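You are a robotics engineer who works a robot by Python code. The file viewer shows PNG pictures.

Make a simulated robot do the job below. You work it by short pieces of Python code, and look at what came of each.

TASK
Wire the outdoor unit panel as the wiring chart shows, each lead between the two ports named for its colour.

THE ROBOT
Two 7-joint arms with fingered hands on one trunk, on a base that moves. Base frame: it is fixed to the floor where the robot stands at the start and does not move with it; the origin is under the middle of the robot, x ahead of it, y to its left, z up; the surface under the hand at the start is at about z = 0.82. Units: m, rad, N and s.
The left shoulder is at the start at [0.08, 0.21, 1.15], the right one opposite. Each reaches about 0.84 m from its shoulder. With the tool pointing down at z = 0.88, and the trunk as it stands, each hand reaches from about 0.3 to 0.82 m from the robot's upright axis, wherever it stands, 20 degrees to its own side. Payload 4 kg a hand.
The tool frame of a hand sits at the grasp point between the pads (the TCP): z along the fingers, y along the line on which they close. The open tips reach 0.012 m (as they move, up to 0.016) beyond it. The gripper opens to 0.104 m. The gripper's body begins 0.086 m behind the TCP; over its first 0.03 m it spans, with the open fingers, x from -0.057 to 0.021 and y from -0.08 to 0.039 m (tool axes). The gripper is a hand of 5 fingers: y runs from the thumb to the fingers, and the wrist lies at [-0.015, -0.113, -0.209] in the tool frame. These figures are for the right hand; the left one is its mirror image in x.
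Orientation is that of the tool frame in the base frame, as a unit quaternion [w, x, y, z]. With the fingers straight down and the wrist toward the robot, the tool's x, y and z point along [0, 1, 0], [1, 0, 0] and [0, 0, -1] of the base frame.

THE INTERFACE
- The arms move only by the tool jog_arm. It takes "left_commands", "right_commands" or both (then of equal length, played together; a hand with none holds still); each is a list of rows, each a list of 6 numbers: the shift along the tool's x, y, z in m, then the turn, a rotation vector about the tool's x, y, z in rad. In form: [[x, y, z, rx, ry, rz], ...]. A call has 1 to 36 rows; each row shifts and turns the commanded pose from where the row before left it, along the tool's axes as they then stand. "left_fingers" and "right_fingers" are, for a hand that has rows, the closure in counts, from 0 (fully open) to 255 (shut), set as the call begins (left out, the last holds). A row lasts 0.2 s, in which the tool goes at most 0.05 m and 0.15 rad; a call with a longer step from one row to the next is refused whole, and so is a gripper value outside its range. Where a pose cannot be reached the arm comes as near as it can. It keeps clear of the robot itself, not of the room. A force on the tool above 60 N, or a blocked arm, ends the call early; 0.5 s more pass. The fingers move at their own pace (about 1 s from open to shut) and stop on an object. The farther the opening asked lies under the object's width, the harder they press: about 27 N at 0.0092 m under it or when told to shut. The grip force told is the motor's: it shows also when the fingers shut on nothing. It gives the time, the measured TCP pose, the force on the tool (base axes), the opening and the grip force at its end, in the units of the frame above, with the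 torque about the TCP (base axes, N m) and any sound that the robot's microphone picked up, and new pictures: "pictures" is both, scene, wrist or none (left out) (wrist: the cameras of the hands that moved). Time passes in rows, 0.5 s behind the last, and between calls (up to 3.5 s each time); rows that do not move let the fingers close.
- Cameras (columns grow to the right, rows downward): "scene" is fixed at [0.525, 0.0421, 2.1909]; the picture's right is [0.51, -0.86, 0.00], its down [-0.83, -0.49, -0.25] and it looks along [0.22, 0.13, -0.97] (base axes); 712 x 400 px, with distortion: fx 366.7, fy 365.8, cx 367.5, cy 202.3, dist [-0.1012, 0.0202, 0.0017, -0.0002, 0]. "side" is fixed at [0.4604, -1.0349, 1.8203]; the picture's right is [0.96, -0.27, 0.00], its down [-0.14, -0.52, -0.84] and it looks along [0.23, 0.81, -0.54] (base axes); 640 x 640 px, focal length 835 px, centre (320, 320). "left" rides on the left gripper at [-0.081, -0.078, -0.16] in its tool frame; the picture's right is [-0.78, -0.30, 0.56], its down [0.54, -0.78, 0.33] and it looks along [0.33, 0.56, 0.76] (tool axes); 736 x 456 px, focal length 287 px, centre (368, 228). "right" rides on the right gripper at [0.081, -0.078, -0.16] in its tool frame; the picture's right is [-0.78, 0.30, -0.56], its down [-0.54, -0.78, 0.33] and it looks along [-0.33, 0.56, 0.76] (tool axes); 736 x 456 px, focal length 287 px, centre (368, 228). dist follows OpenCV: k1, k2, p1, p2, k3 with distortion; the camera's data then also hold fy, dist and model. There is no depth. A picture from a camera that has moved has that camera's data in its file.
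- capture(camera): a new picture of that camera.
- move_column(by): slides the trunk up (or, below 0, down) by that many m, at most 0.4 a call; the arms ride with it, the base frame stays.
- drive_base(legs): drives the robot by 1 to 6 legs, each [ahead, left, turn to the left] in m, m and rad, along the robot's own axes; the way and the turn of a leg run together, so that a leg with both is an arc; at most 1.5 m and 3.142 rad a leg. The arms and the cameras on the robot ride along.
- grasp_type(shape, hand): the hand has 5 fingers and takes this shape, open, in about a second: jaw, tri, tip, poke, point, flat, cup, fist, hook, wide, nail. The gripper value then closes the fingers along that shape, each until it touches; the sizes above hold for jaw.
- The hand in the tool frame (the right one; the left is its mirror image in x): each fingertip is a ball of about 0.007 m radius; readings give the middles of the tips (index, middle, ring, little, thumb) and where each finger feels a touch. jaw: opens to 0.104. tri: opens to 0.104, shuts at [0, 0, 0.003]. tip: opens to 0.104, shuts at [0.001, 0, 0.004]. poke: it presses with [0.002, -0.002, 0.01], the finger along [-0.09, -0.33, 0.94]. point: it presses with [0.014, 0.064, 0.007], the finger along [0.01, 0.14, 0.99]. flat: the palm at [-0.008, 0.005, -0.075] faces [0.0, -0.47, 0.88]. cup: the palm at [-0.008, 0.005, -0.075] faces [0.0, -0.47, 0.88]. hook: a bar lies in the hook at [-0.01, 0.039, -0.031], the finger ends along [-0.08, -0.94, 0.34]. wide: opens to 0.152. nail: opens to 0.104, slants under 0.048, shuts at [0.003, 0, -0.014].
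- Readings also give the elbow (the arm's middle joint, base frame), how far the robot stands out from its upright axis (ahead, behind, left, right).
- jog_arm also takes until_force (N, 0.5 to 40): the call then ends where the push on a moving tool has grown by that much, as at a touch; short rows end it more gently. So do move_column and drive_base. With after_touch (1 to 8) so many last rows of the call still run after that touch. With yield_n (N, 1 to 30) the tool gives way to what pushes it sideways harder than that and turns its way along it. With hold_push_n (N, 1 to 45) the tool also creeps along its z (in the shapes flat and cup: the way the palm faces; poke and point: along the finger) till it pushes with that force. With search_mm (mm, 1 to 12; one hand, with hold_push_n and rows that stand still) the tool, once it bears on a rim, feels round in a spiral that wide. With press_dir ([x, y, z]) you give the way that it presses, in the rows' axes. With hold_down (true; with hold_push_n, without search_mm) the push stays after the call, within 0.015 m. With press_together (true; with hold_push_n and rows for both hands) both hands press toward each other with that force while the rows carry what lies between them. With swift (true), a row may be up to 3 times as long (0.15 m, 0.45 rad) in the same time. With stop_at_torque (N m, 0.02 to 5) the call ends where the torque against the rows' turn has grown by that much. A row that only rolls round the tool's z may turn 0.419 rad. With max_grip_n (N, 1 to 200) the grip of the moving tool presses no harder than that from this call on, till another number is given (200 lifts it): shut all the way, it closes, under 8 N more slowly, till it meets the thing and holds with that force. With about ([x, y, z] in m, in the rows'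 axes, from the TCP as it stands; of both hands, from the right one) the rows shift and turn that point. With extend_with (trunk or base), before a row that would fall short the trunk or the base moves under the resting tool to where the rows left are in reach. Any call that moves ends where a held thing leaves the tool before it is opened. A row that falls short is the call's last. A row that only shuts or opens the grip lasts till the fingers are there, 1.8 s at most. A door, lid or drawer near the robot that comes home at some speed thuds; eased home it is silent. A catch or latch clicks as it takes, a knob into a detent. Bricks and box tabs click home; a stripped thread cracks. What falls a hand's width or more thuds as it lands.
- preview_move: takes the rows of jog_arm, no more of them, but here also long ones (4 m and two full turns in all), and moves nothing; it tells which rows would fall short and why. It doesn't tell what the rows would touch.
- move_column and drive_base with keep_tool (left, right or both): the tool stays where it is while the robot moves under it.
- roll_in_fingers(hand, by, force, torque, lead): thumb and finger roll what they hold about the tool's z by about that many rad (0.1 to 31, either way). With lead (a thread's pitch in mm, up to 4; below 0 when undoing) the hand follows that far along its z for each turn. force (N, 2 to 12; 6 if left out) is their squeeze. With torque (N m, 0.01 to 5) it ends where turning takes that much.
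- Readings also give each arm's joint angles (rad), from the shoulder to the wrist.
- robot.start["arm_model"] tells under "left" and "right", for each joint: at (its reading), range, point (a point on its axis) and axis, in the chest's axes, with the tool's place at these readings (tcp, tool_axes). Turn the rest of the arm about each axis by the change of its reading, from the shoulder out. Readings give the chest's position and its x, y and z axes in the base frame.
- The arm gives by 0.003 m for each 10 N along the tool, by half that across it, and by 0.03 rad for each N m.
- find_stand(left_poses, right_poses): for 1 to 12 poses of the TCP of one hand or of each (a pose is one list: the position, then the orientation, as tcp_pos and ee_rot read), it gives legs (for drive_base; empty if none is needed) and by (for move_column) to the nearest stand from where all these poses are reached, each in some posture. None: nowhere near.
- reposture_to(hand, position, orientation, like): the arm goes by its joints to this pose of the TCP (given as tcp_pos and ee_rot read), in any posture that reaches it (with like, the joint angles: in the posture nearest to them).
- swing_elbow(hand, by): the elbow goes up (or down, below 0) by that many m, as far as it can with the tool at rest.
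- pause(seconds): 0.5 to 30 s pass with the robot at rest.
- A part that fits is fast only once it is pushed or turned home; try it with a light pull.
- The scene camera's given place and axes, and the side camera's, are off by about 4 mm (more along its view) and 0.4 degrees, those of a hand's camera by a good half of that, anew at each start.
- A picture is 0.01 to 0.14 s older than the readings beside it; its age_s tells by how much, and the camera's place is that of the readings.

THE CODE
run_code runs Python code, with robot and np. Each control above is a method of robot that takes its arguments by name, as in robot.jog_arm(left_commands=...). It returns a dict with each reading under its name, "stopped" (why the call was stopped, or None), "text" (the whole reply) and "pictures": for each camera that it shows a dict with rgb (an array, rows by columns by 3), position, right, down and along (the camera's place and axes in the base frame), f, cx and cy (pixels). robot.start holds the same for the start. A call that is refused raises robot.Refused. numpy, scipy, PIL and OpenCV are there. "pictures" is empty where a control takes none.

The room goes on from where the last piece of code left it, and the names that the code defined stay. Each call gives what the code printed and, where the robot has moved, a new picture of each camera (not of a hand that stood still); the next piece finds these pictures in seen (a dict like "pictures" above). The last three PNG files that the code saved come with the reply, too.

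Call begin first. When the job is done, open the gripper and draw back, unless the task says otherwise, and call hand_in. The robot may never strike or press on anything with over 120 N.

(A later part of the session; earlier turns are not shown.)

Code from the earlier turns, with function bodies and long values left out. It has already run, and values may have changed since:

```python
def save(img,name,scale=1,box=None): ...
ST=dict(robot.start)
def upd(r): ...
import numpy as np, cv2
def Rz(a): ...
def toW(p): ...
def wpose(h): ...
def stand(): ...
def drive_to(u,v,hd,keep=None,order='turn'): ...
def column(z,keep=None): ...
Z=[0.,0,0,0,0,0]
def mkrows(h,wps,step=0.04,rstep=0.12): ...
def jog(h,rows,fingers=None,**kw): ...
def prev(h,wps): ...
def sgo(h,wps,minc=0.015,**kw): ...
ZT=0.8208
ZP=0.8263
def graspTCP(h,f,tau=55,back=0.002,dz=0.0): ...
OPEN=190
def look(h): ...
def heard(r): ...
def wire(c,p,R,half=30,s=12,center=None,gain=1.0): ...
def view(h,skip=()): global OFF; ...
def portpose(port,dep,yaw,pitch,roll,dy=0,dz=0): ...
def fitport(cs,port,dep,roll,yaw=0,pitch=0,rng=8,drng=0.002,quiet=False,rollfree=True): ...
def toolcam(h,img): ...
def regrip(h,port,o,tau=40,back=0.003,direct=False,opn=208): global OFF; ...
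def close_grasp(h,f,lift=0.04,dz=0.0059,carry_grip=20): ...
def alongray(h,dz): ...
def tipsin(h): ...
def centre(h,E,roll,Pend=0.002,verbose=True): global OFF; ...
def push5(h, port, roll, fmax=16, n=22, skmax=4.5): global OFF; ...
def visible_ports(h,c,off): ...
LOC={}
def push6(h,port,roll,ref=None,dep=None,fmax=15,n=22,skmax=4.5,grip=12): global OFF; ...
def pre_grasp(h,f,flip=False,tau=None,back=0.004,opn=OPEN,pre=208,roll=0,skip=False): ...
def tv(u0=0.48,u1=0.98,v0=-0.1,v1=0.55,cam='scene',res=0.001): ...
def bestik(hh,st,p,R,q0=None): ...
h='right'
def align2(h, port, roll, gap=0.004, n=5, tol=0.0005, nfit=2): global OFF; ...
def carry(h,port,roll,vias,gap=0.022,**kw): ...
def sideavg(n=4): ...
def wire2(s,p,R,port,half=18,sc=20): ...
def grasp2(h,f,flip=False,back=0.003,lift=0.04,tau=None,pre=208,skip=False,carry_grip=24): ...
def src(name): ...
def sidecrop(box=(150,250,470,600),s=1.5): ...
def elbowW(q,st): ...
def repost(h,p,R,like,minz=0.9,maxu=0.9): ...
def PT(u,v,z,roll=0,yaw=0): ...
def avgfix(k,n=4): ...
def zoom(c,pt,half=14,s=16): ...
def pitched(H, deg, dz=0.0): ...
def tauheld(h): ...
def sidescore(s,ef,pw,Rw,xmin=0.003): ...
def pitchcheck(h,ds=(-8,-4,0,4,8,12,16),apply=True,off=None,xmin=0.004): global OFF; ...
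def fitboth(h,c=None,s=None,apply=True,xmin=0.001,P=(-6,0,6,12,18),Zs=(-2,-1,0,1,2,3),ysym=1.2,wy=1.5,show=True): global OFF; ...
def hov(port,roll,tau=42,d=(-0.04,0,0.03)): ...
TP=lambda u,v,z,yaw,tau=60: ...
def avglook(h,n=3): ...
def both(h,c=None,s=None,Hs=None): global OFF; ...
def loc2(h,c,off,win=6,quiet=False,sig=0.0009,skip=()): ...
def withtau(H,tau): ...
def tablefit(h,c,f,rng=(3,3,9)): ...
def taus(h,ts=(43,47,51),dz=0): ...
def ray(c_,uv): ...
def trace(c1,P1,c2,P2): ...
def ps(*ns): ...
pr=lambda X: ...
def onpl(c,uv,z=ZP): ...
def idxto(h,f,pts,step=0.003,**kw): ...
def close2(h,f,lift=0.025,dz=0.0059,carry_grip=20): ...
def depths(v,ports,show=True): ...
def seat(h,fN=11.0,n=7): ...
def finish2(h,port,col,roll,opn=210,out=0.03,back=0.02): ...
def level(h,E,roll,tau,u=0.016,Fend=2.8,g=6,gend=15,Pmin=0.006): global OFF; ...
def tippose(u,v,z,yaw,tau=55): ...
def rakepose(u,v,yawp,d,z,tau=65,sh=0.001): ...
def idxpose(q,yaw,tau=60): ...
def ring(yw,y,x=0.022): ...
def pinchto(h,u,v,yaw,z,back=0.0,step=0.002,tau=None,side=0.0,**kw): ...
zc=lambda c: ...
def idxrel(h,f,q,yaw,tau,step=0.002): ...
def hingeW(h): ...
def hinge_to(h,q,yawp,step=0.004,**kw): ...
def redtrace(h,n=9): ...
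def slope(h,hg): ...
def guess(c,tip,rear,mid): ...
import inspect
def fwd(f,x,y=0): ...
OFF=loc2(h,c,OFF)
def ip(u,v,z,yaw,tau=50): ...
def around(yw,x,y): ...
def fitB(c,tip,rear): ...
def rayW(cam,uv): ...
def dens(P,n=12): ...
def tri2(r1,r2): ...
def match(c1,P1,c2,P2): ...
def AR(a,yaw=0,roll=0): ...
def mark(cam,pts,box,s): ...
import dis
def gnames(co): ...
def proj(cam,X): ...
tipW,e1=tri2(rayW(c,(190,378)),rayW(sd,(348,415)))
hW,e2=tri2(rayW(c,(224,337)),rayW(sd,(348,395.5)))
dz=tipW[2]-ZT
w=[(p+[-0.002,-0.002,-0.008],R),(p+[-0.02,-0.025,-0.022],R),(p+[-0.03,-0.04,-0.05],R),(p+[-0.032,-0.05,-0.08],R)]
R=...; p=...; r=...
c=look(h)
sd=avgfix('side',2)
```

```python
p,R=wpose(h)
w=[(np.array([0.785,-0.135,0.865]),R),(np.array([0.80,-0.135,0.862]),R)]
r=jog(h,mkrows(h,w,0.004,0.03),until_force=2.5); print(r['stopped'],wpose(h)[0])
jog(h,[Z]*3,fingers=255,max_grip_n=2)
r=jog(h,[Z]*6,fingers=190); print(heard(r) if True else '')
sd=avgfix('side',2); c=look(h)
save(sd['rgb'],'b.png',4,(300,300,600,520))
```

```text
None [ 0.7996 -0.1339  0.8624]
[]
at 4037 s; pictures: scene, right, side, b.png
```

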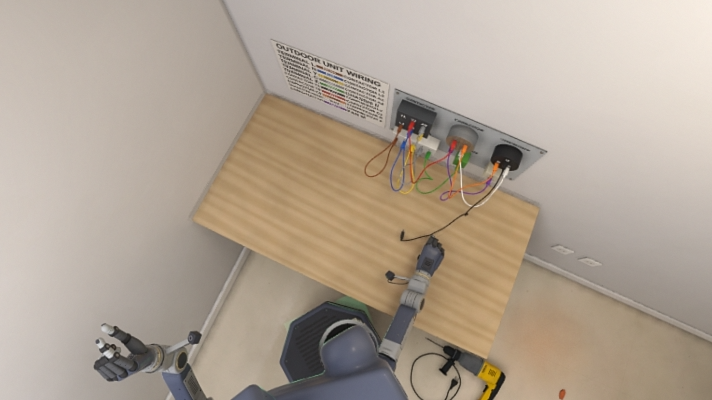

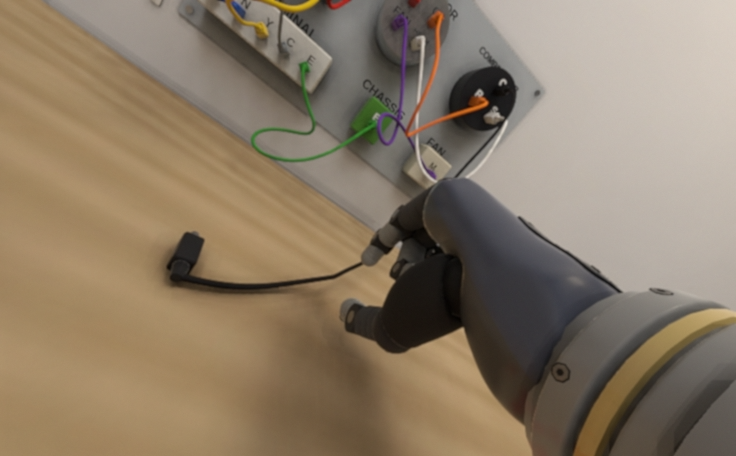

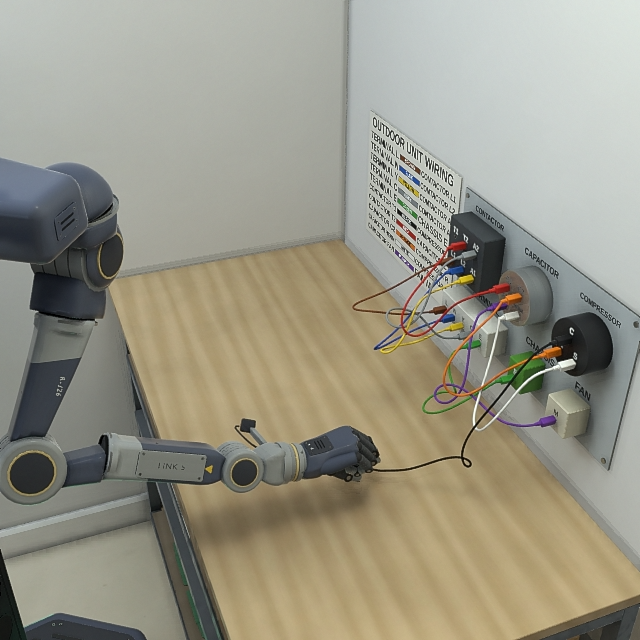

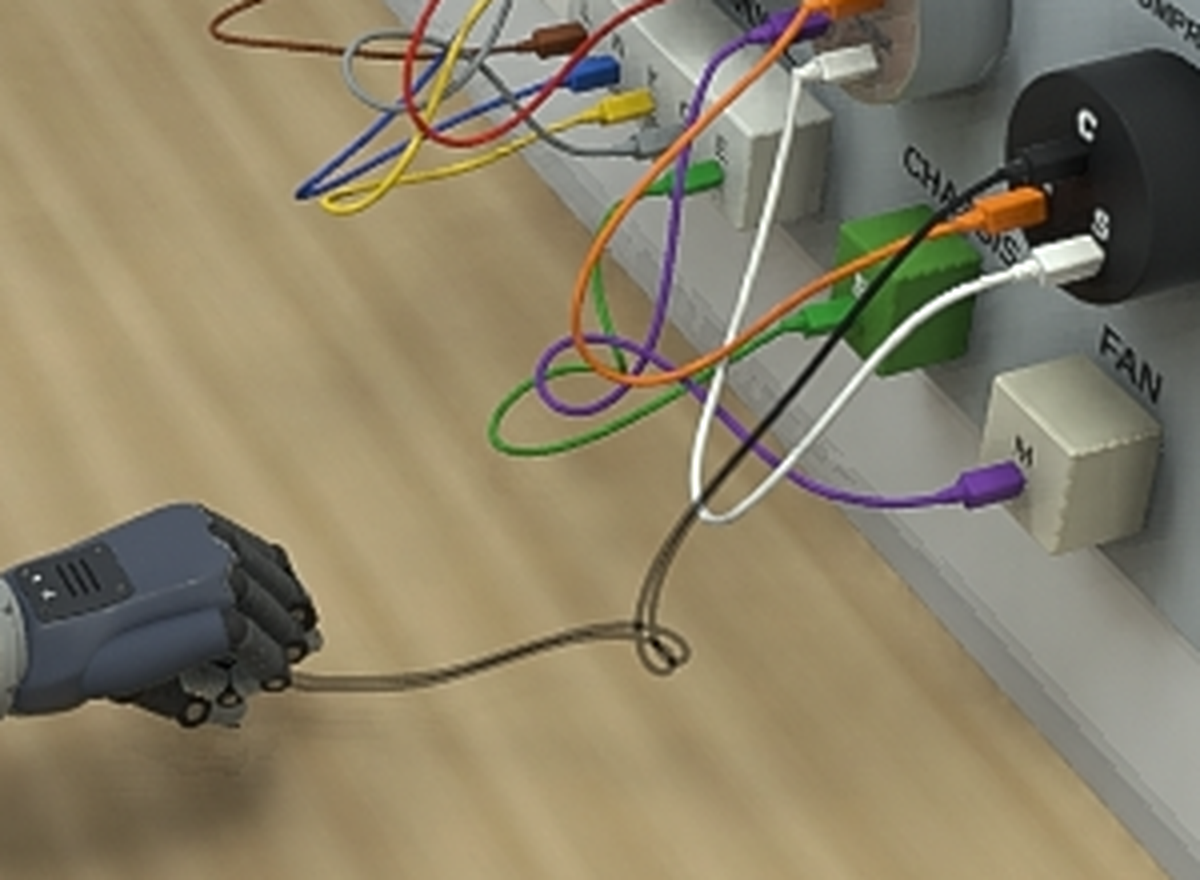

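```python
p,R=wpose(h)
sgo(h,[(p-R[:,2]*0.03+[-0.01,0,0.005],R),(np.array([0.76,-0.11,0.97]),R)],step=0.015,rstep=0.1,minc=0.003,quiet=True)
print(ST[h+'_joint angles'],toW(ST[h+'_elbow']).round(2))
w=[TP(0.77,-0.06,0.98,45,45),TP(0.77,-0.05,0.98,20,45)]
print(prev(h,w)['text'].split('\n')[0])
import io,contextlib
b=io.StringIO()
with contextlib.redirect_stdout(b): dis.dis(close2)
L=[l.split(None,2)[-1] if False else l for l in b.getvalue().splitlines()]
cur=[];outl=[]
for ins in dis.get_instructions(close2):
    if ins.opname in('LOAD_GLOBAL','LOAD_FAST','LOAD_CONST','LOAD_ATTR','LOAD_METHOD','LOAD_DEREF','BINARY_OP','COMPARE_OP','KW_NAMES'): cur.append(str(ins.argrepr).replace('NULL + ','').replace('NULL|self + ',''))
    elif ins.opname.startswith('STORE'): cur.append('->'+str(ins.argrepr)+' ;')
    elif ins.opname=='POP_TOP': cur.append(';\n')
print(' '.join(cur))
```

```text
[0.258, -0.735, 0.744, 2.011, 0.056, -0.105, 0.424] [ 0.24 -0.15  1.08]
every row is in reach
jog + NULL h Z 6 * 255 9 ('fingers', 'max_grip_n') ->r ; toW + NULL '_mean force' + ->F ; look + NULL h ->c2 ; wpose + NULL h ->pg, Rg ; intool + NULL h plugpose + NULL f ->p0, R0 ; toolcam + NULL h None ->tc, p0 ; tc 'position' - ->ry ; np dot + NULL|self None None 2 dz - ->e ; e * np dot + NULL|self None None 2 / + ->p0 ; fit3 + NULL 'rgb' fit3 + NULL 'rgb' ->pp ; go + NULL (0, 0, 0.006) + None 0.003 True ('step', 'quiet') ->r ; go + NULL 0 0 lift + None 0.006 True 255 carry_grip ('step', 'quiet', 'fingers', 'max_grip_n') ->r ; look + NULL h ->c3 ; fit3 + NULL h c3 'rgb' pp ->pp2 ; pp2 HELD h -> ; print + NULL 'e %.1f' e 1000 * % 'F' F round + NULL|self 1 'g %.0f' ST h '_gripper_force' + % 'tips in plug frame mm' tipsin + NULL h ;
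 np hstack + NULL|self showhand + NULL 'rgb' pp 40 6 showhand + NULL h c3 'rgb' pp pp2 40 6
at 4040 s; pictures: scene, right, side
```

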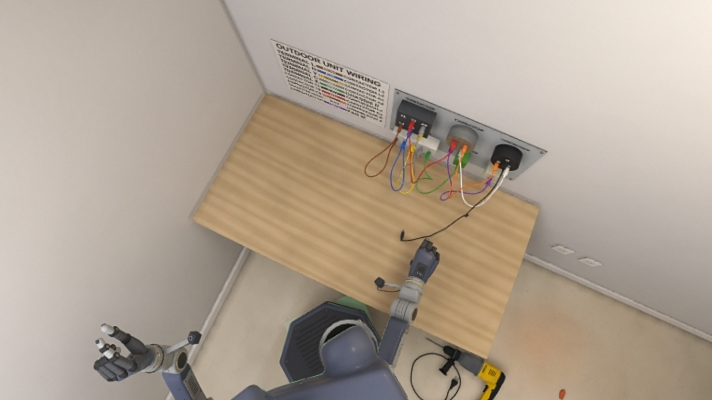

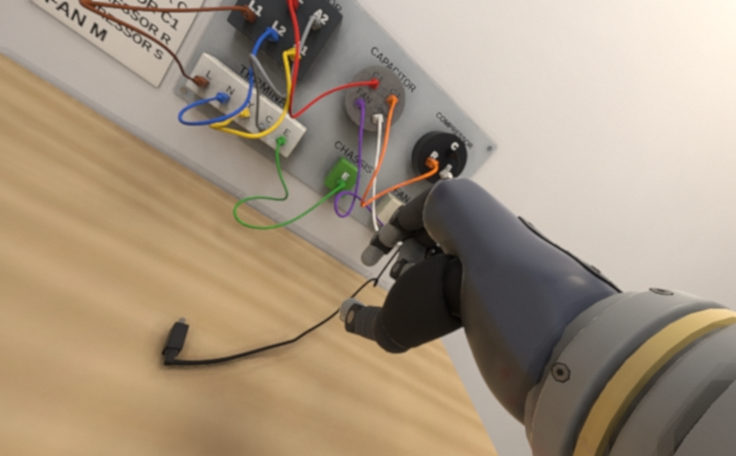

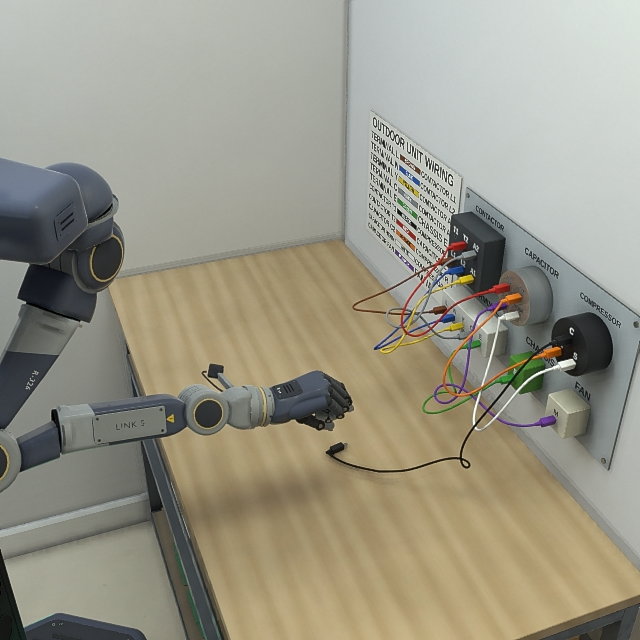

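```python
fB=fitB(c,(183,319),(167,362)); print(fB)
column(1.27)
sgo(h,w,step=0.02,rstep=0.1,minc=0.005,quiet=True); print(ST[h+'_joint angles'],toW(ST[h+'_elbow']).round(2))
p,R=graspTCP(h,fB,45,0.004)
w=[(p+R@[0,0,-0.03]+[0,0,0.02],R)]
print(prev(h,w+[(p,R),(p+[0,0,0.1],R),TP(0.86,-0.05,1.18,0,45),TP(1.02,-0.005,1.185,0,45)])['text'].split('\n')[0])
sgo(h,w,step=0.015,minc=0.002,quiet=True,fingers=OPEN)
c=look(h); fB=tablefit(h,c,fB); print(fB,ST[h+'_joint angles'],toW(ST[h+'_elbow']).round(2))
save(wire(c,np.array([fB[0],fB[1],ZP]),Rz(np.radians(fB[2])),half=45,s=6,gain=1.1),'a.png')
```

```text
fit3 {'x': 0.2, 'y': 0.0, 'yaw': -5.4} score 0.18 n=182
(0.7357815843004303, -0.05204825985390381, -1.5609016337054673)
t=4041 stopped=stopped in row 2 (right hand): the arm was blocked (arm near the robot's body); the commanded pose is now the measured one | r p=[ 0.7593 -0.1101  0.9501] F=[0.8 0.  0.2] w=0.0288 g=0.0 stops so far: 1 ; stopped in row 2 (right hand): the arm was blocked (arm near the robot's body); the commanded pose is now the measured one
Traceback (most recent call last):
  File "code447", line 3, in <module>
    sgo(h,w,step=0.02,rstep=0.1,minc=0.005,quiet=True); print(ST[h+'_joint angles'],toW(ST[h+'_elbow']).round(2))
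    ~~~^^^^^^^^^^^^^^^^^^^^^^^^^^^^^^^^^^^^^^^^^^^^^^^
Exception: stopped: stopped in row 2 (right hand): the arm was blocked (arm near the robot's body); the commanded pose is now the measured one
at 4041 s; pictures: scene, right, left, side
```

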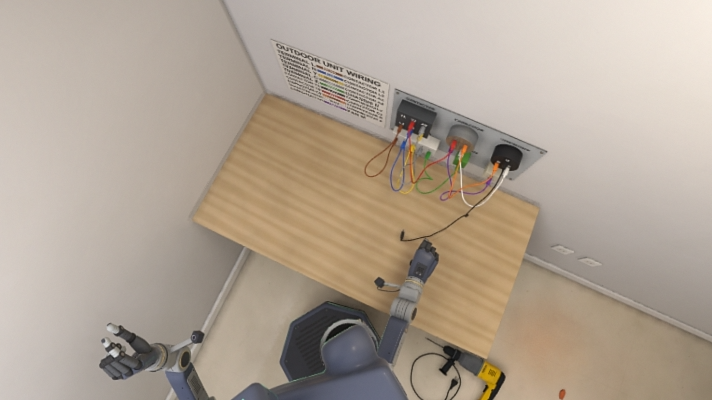

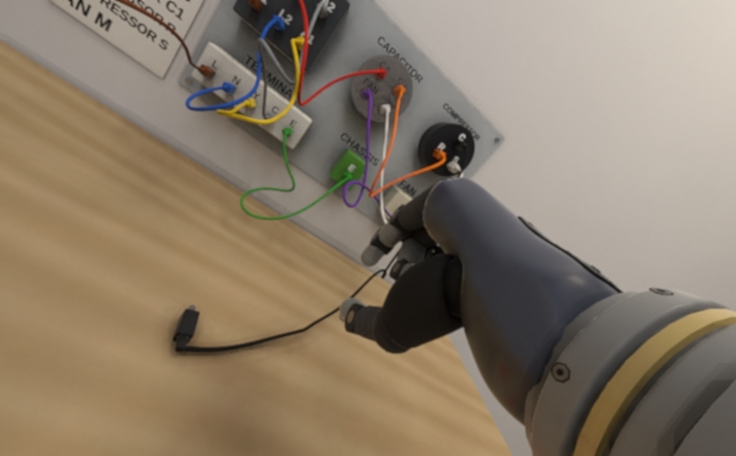

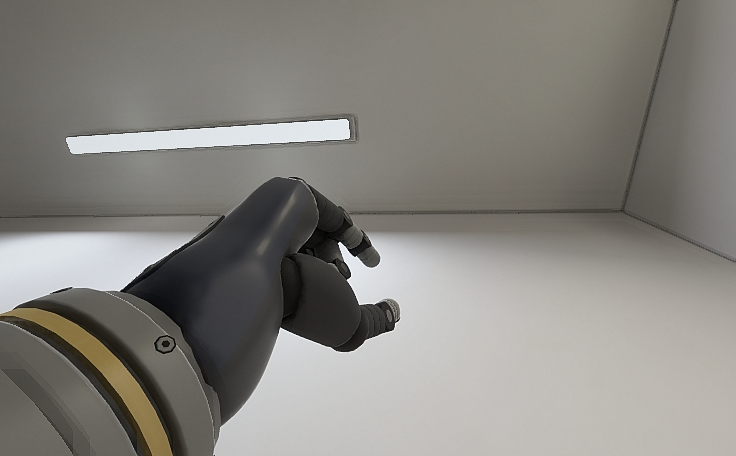

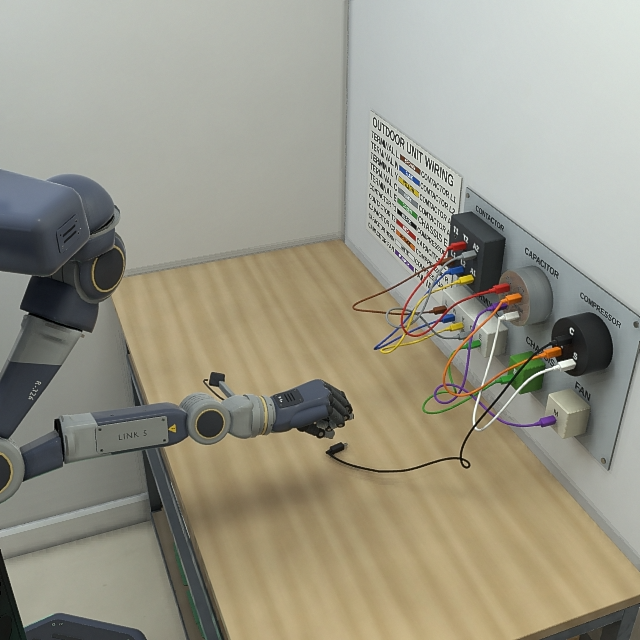

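```python
c=look(h); fB=fitB(c,(193,306),(179,349)); print(fB)
p,R=wpose(h)
w=[(np.array([0.80,-0.11,0.98]),R),TP(0.80,-0.07,0.99,45,45),TP(0.79,-0.06,0.99,20,45)]
t=prev(h,w)['text']; print(t.split('\n')[0])
if t.startswith('every'):
    for x in w:
        sgo(h,[x],step=0.02,rstep=0.08,minc=0.005,quiet=True); print(ST[h+'_joint angles'],toW(ST[h+'_elbow']).round(2))
```

```text
fit3 {'x': 0.1, 'y': 0.0, 'yaw': 0.1} score 0.94 n=119
(0.7889513764384608, -0.0329589834323661, 11.046669721092126)
every row is in reach
[0.01, -0.665, 0.983, 2.016, 0.157, -0.279, 0.394] [ 0.28 -0.17  1.05]
[0.147, -0.22, 1.098, 2.119, 0.356, -1.04, 0.874] [ 0.35 -0.06  0.98]
[0.192, -0.204, 0.634, 2.18, -0.447, -1.229, 1.674] [ 0.34 -0.06  0.98]
at 4048 s; pictures: scene, right, side
```

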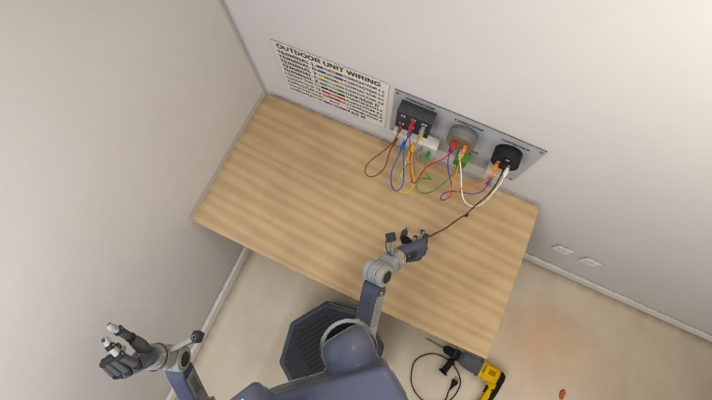

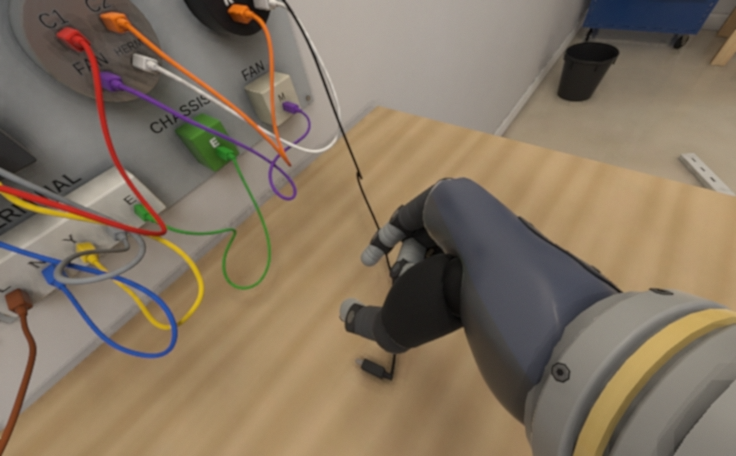

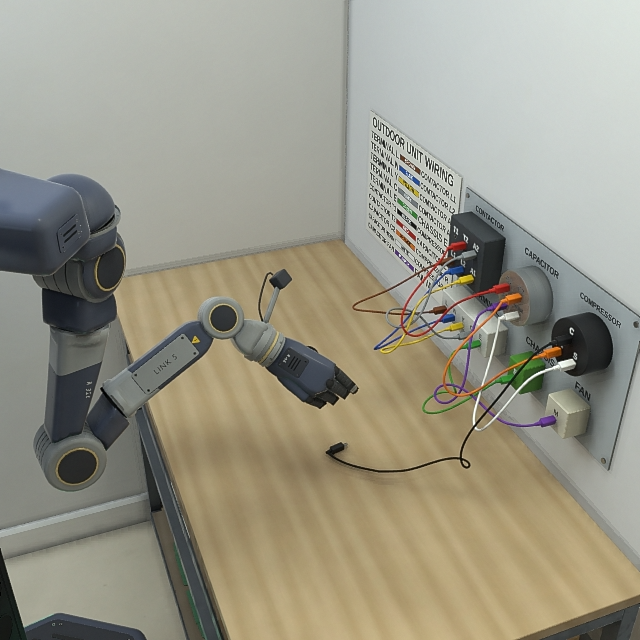

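```python
column(1.28)
hv=hov('T1',-18,tau=45); print(type(hv),hv[0] if hv is not None else None)
```

```text
<class 'tuple'> [1.0431 0.13   1.1511]
at 4049 s; pictures: scene, right, left, side
```

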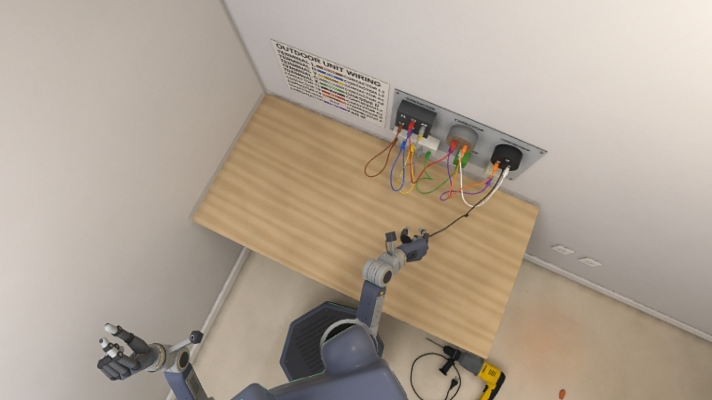

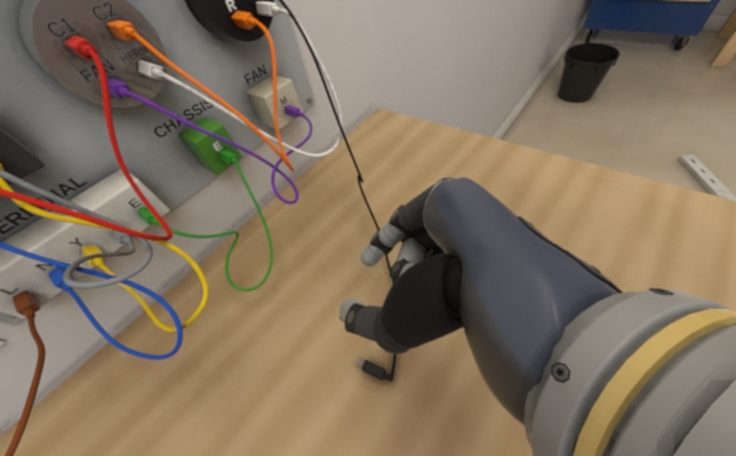

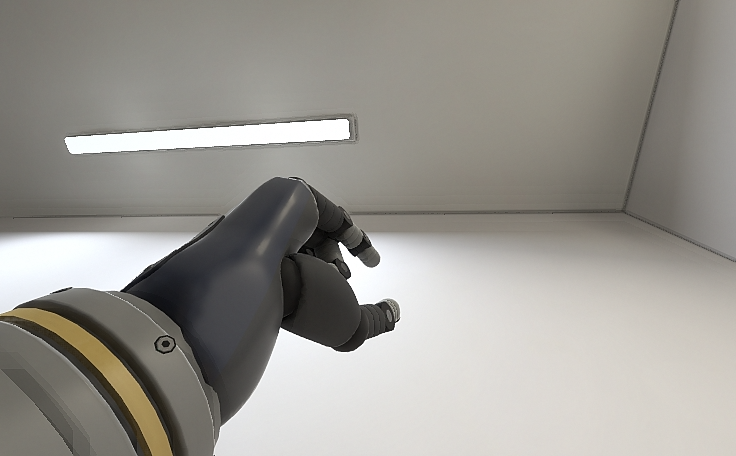

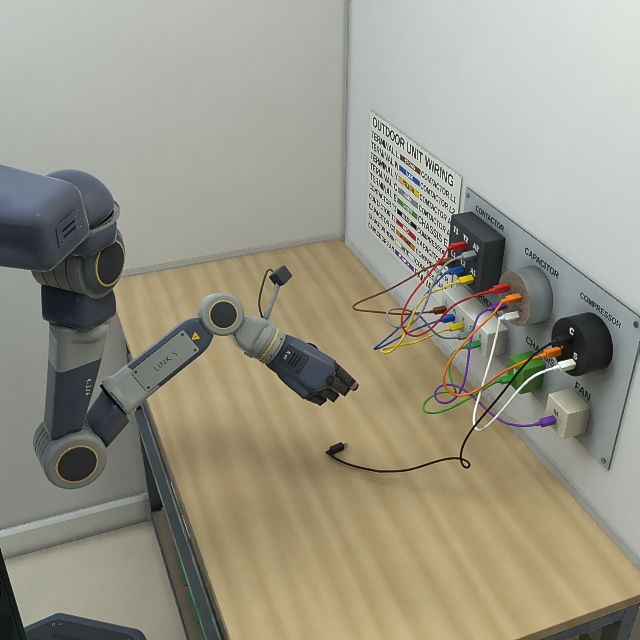

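```python
w=[TP(0.80,-0.06,1.09,10,45),TP(0.87,-0.04,1.19,0,45),hov('T1',-18,tau=45,d=(-0.10,-0.04,0.07)),hv]
t=prev(h,w+[hov('T1',-18,tau=45,d=(0.015,0,0))])['text']; print(t.split('\n')[0])
if t.startswith('every'):
    sgo(h,w,step=0.02,rstep=0.08,minc=0.005,quiet=True); print(ST[h+'_joint angles'],toW(ST[h+'_elbow']).round(2))
    c=avglook(h,3); OFF=loc2(h,c,OFF); print(OFF)
    out=depths(view(h,()),['T2','L1','L2','A2','A1']); print(type(out))
    if isinstance(out,np.ndarray): save(out,'a.png')
```

```text
right hand would fall short: row 5 (row 5: joint 4 at its end (1 is at the shoulder); short by 0.009 m and 0.0 rad; no clear posture reaches the last pose from here; it does with the base 0.1 m ahead and 0.0 to the left; it does with the tool turned by [0.14, -0.122, 0.175] rad about the base axes; with extend_with the robot looks for a place from which the rows are in reach)
at 4049 s; pictures: scene, side
```

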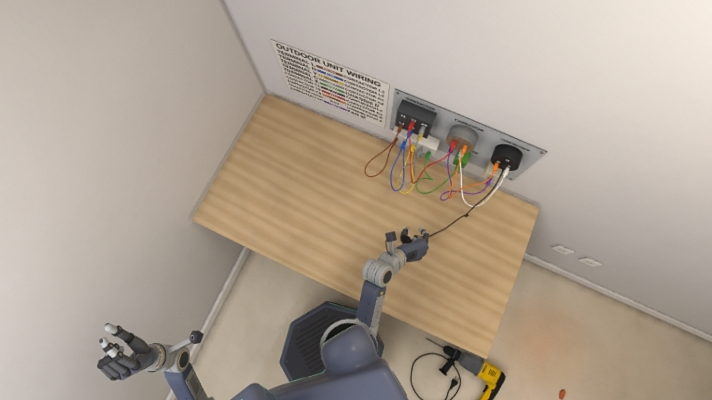

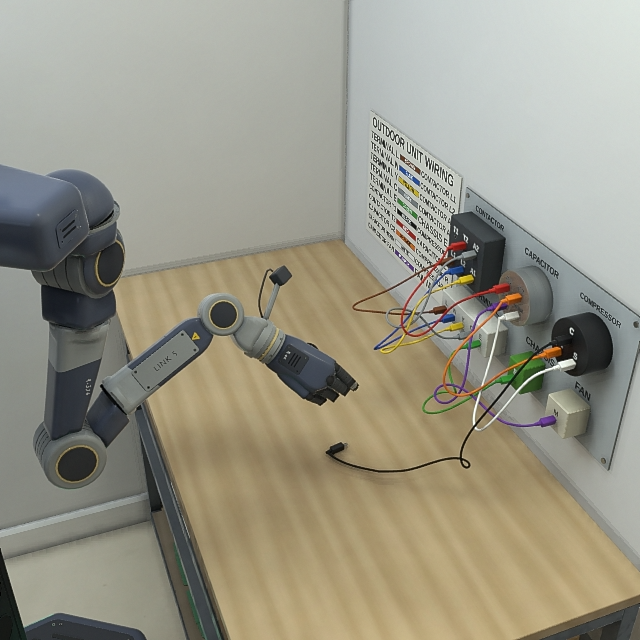

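```python
print(stand())
drive_to(0.195,0.095,55)
print(stand(),wpose(h)[0])
w=[TP(0.80,0.0,1.09,10,45),TP(0.87,0.0,1.19,0,45),hov('T1',-18,tau=45,d=(-0.10,-0.04,0.07)),hv]
for tau in (42,48,54):
    print(tau,prev(h,w+[hov('T1',-18,tau=tau,d=(0.015,0,0))])['text'].split('\n')[0])
```

```text
(np.float64(0.19025543661493685), np.float64(0.03336583339974801), np.float64(55.37637089939407), 1.2795)
stand [ 0.194  0.096 55.147  1.28 ] None
(np.float64(0.1939862291927344), np.float64(0.09590455090132019), np.float64(55.147187781341735), 1.2801) [0.7934 0.0036 0.9956]
42 every row is in reach
48 every row is in reach
54 every row is in reach
at 4050 s; pictures: scene, right, left, side
```

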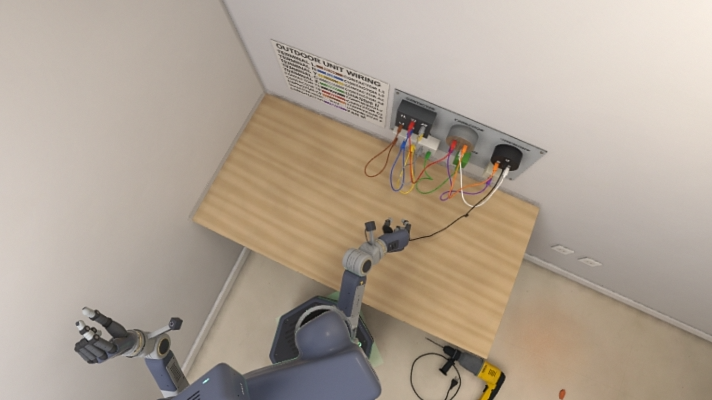

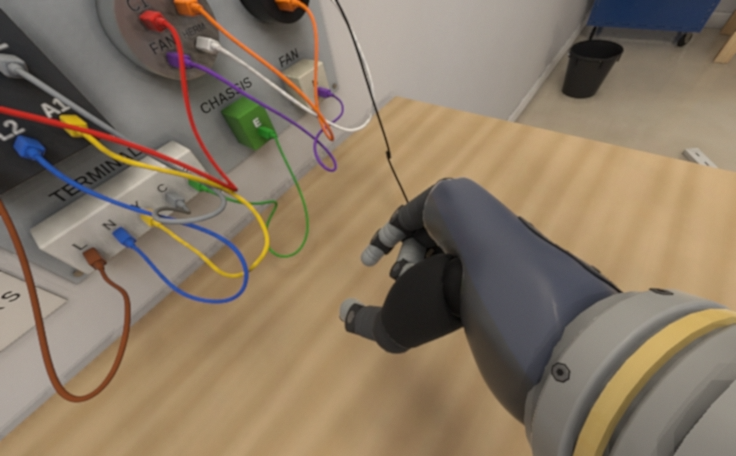

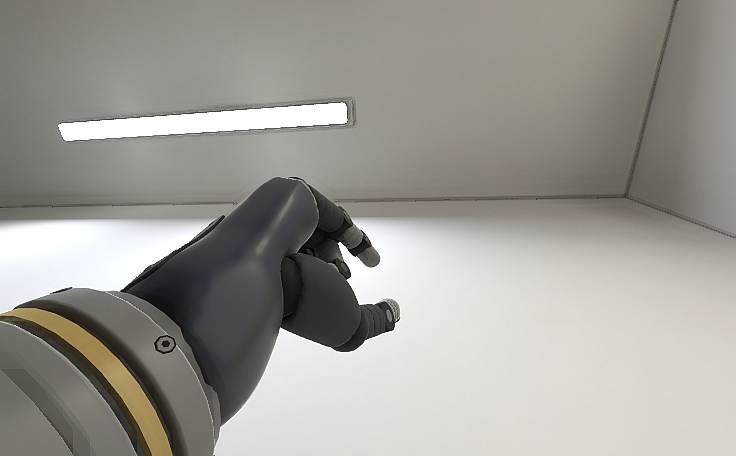

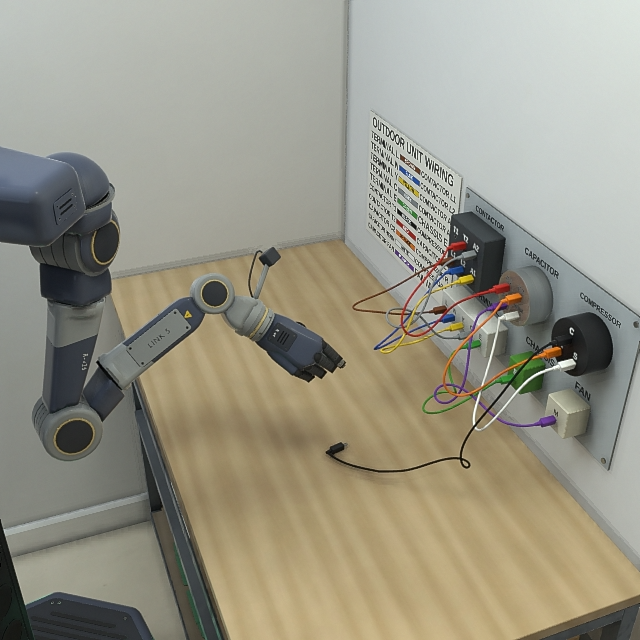

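```python
sgo(h,w,step=0.02,rstep=0.08,minc=0.005,quiet=True); print(ST[h+'_joint angles'],toW(ST[h+'_elbow']).round(2))
c=avglook(h,3); LOC['fresh']=True; OFF=loc2(h,c,OFF,win=8); OFF=loc2(h,c,OFF); LOC['fresh']=False; print(OFF)
out=depths(view(h,()),['T2','L1','L2','A2','A1']); print(type(out))
if isinstance(out,np.ndarray): save(out,'a.png')
```

```text
[0.382, 1.093, 0.286, 0.869, -1.4, -1.435, 1.93] [0.62 0.19 1.12]
off [-2.5 -2.4  1.6] sd [0.4 0.6 0.6] rot [ 0.05 -0.02  0.02] A2:0.95/0.1 L1:0.97/0.1 T1:0.97/0.0 T2:0.96/0.2
off [-2.5 -2.4  1.6] sd [0.4 0.6 0.6] rot [ 0.05 -0.02  0.02] A2:0.95/0.1 L1:0.97/0.1 T1:0.97/0.0 T2:0.96/0.2
[-0.0025 -0.0024  0.0016]
Traceback (most recent call last):
  File "code452", line 3, in <module>
    out=depths(view(h,()),['T2','L1','L2','A2','A1']); print(type(out))
  File "code346", line 8, in depths
    with contextlib.redirect_stdout(b): o=fitport([v],q,0.0085,rl,rng=4,drng=0.0015)
                                          ~~~~~~~^^^^^^^^^^^^^^^^^^^^^^^^^^^^^^^^^^^
cv2.error: OpenCV(4.12.0) /io/opencv/modules/imgproc/src/imgwarp.cpp:1703: error: (-215:Assertion failed) !_map1.empty() in function 'remap'
at 4058 s; pictures: scene, right, side
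```

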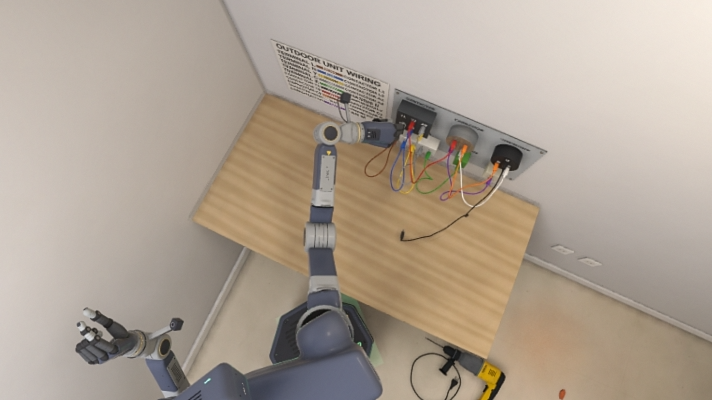

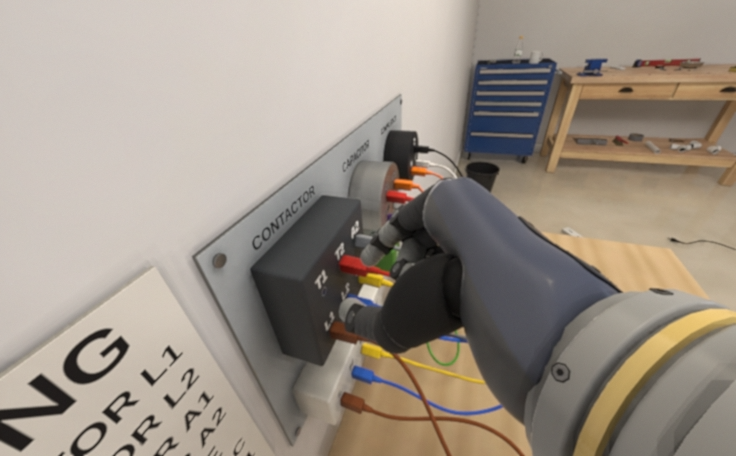

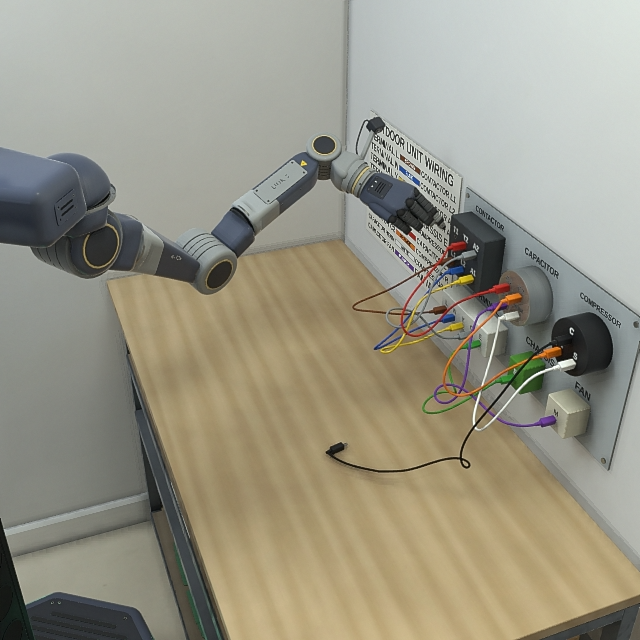

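```python
def dd(v,ports):
    ims=[]
    for k in ports:
        try:
            o=depths(v,[k])
            if isinstance(o,np.ndarray): ims.append(o)
        except Exception as e: print(k,'hidden')
    return ims
def tile(ims,n=3):
    H=max(i.shape[0] for i in ims); W_=max(i.shape[1] for i in ims); rows=[]
    ims=[np.pad(i,((0,H-i.shape[0]),(0,W_-i.shape[1]),(0,0))) for i in ims]
    while len(ims)%n: ims.append(np.zeros_like(ims[0]))
    return np.vstack([np.hstack(ims[i:i+n]) for i in range(0,len(ims),n)])
sgo(h,[hov('T1',-18,tau=45,d=(-0.085,0.0,0.035))],step=0.015,rstep=0.08,minc=0.005,quiet=True)
v=view(h,()); print(OFF)
ims=dd(v,['T2','L1','L2','A2','A1','L','N','Y']); print([i.shape for i in ims])
save(tile(ims,2),'a.png')
```

```text
[-0.0027 -0.0017  0.0014]
{'T2': '9.0 (r-12 s129)'}
{'L1': '8.3 (r-3 s104)'}
{'L2': '8.4 (r-33 s136)'}
{'A2': '8.3 (r34 s96)'}
{'A1': '8.5 (r27 s138)'}
{'L': '8.1 (r-2 s106)'}
{'N': '6.8 (r-30 s136)'}
{'Y': '7.6 (r-21 s120)'}
[]
Traceback (most recent call last):
  File "code453", line 17, in <module>
    save(tile(ims,2),'a.png')
         ~~~~^^^^^^^
  File "code453", line 10, in tile
    H=max(i.shape[0] for i in ims); W_=max(i.shape[1] for i in ims); rows=[]
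ValueError: max() iterable argument is empty
at 4060 s; pictures: scene, right, side
```

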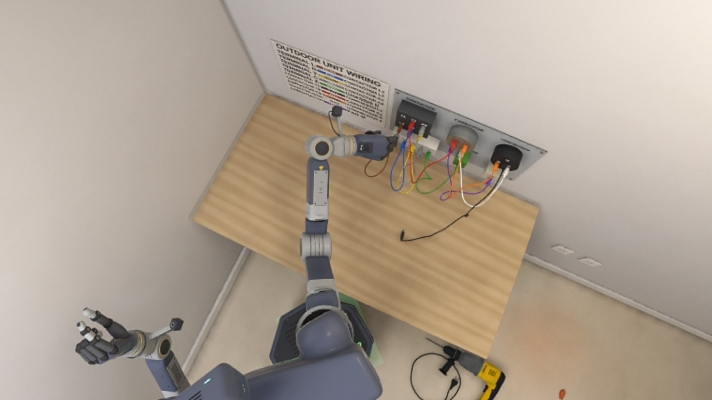

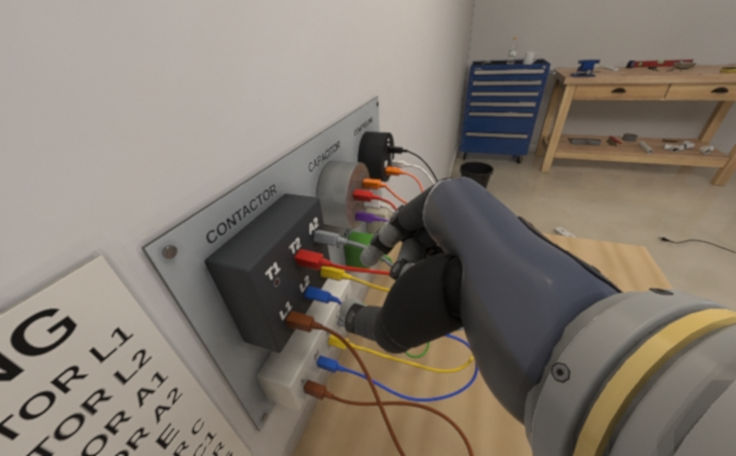

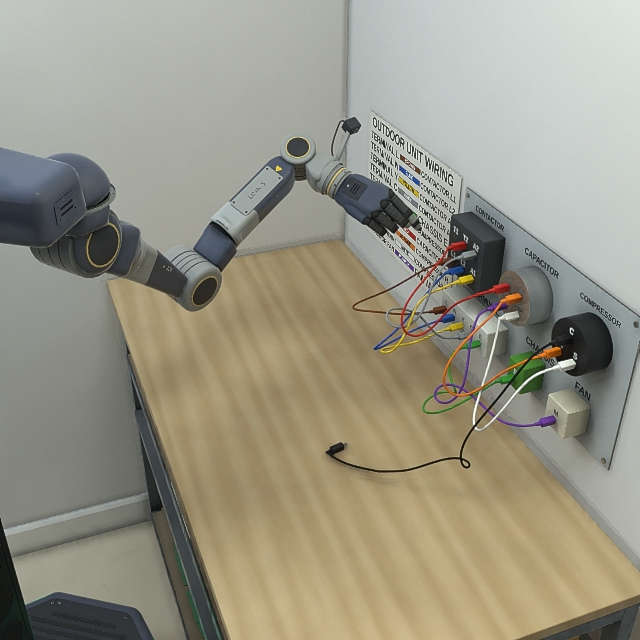

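```python
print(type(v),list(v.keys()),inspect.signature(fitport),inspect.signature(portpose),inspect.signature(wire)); ps('fitport'); ps('portpose'); ps('view')
c=avglook(h,4); sd=avgfix('side',8)
save(c['rgb'],'a.png',9,(255,290,385,415)); save(sd['rgb'],'b.png',11,(420,292,510,362))
```

```text
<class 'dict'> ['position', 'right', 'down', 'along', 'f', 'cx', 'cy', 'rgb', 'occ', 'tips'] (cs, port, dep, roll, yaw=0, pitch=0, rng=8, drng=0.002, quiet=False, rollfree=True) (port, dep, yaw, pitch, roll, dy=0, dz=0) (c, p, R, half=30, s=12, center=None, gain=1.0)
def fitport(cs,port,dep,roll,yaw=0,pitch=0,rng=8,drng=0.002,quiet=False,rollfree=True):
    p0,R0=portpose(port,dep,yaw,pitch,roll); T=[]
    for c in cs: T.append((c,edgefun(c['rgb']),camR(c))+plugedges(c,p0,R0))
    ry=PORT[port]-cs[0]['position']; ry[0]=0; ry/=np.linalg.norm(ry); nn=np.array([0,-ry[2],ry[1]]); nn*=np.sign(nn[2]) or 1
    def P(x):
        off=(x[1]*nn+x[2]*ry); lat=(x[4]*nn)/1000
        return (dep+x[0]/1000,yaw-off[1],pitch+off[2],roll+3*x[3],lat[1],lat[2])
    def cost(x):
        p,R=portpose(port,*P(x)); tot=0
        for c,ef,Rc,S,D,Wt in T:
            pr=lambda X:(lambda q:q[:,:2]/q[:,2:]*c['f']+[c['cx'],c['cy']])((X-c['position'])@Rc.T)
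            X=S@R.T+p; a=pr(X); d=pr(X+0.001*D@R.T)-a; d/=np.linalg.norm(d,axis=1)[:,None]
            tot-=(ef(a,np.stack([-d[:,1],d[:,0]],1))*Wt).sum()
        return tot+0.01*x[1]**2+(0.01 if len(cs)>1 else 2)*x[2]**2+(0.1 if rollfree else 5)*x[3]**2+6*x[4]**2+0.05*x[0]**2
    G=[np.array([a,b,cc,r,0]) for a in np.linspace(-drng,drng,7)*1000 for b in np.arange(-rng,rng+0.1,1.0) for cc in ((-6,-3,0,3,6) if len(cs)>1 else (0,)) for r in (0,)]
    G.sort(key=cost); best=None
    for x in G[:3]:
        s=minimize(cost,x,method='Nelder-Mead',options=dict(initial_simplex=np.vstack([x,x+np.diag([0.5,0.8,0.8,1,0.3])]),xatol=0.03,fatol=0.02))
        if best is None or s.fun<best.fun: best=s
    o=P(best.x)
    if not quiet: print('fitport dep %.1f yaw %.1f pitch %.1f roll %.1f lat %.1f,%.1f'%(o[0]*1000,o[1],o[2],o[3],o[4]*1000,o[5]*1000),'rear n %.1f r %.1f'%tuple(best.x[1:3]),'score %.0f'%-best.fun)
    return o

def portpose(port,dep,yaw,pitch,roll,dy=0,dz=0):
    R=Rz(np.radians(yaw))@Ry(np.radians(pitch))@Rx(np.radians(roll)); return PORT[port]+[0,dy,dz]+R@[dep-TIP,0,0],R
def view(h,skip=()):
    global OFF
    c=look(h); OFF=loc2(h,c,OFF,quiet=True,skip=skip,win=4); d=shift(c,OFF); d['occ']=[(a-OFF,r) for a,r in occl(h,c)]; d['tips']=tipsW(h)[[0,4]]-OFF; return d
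at 4062 s; pictures: scene, side, a.png, b.png
```

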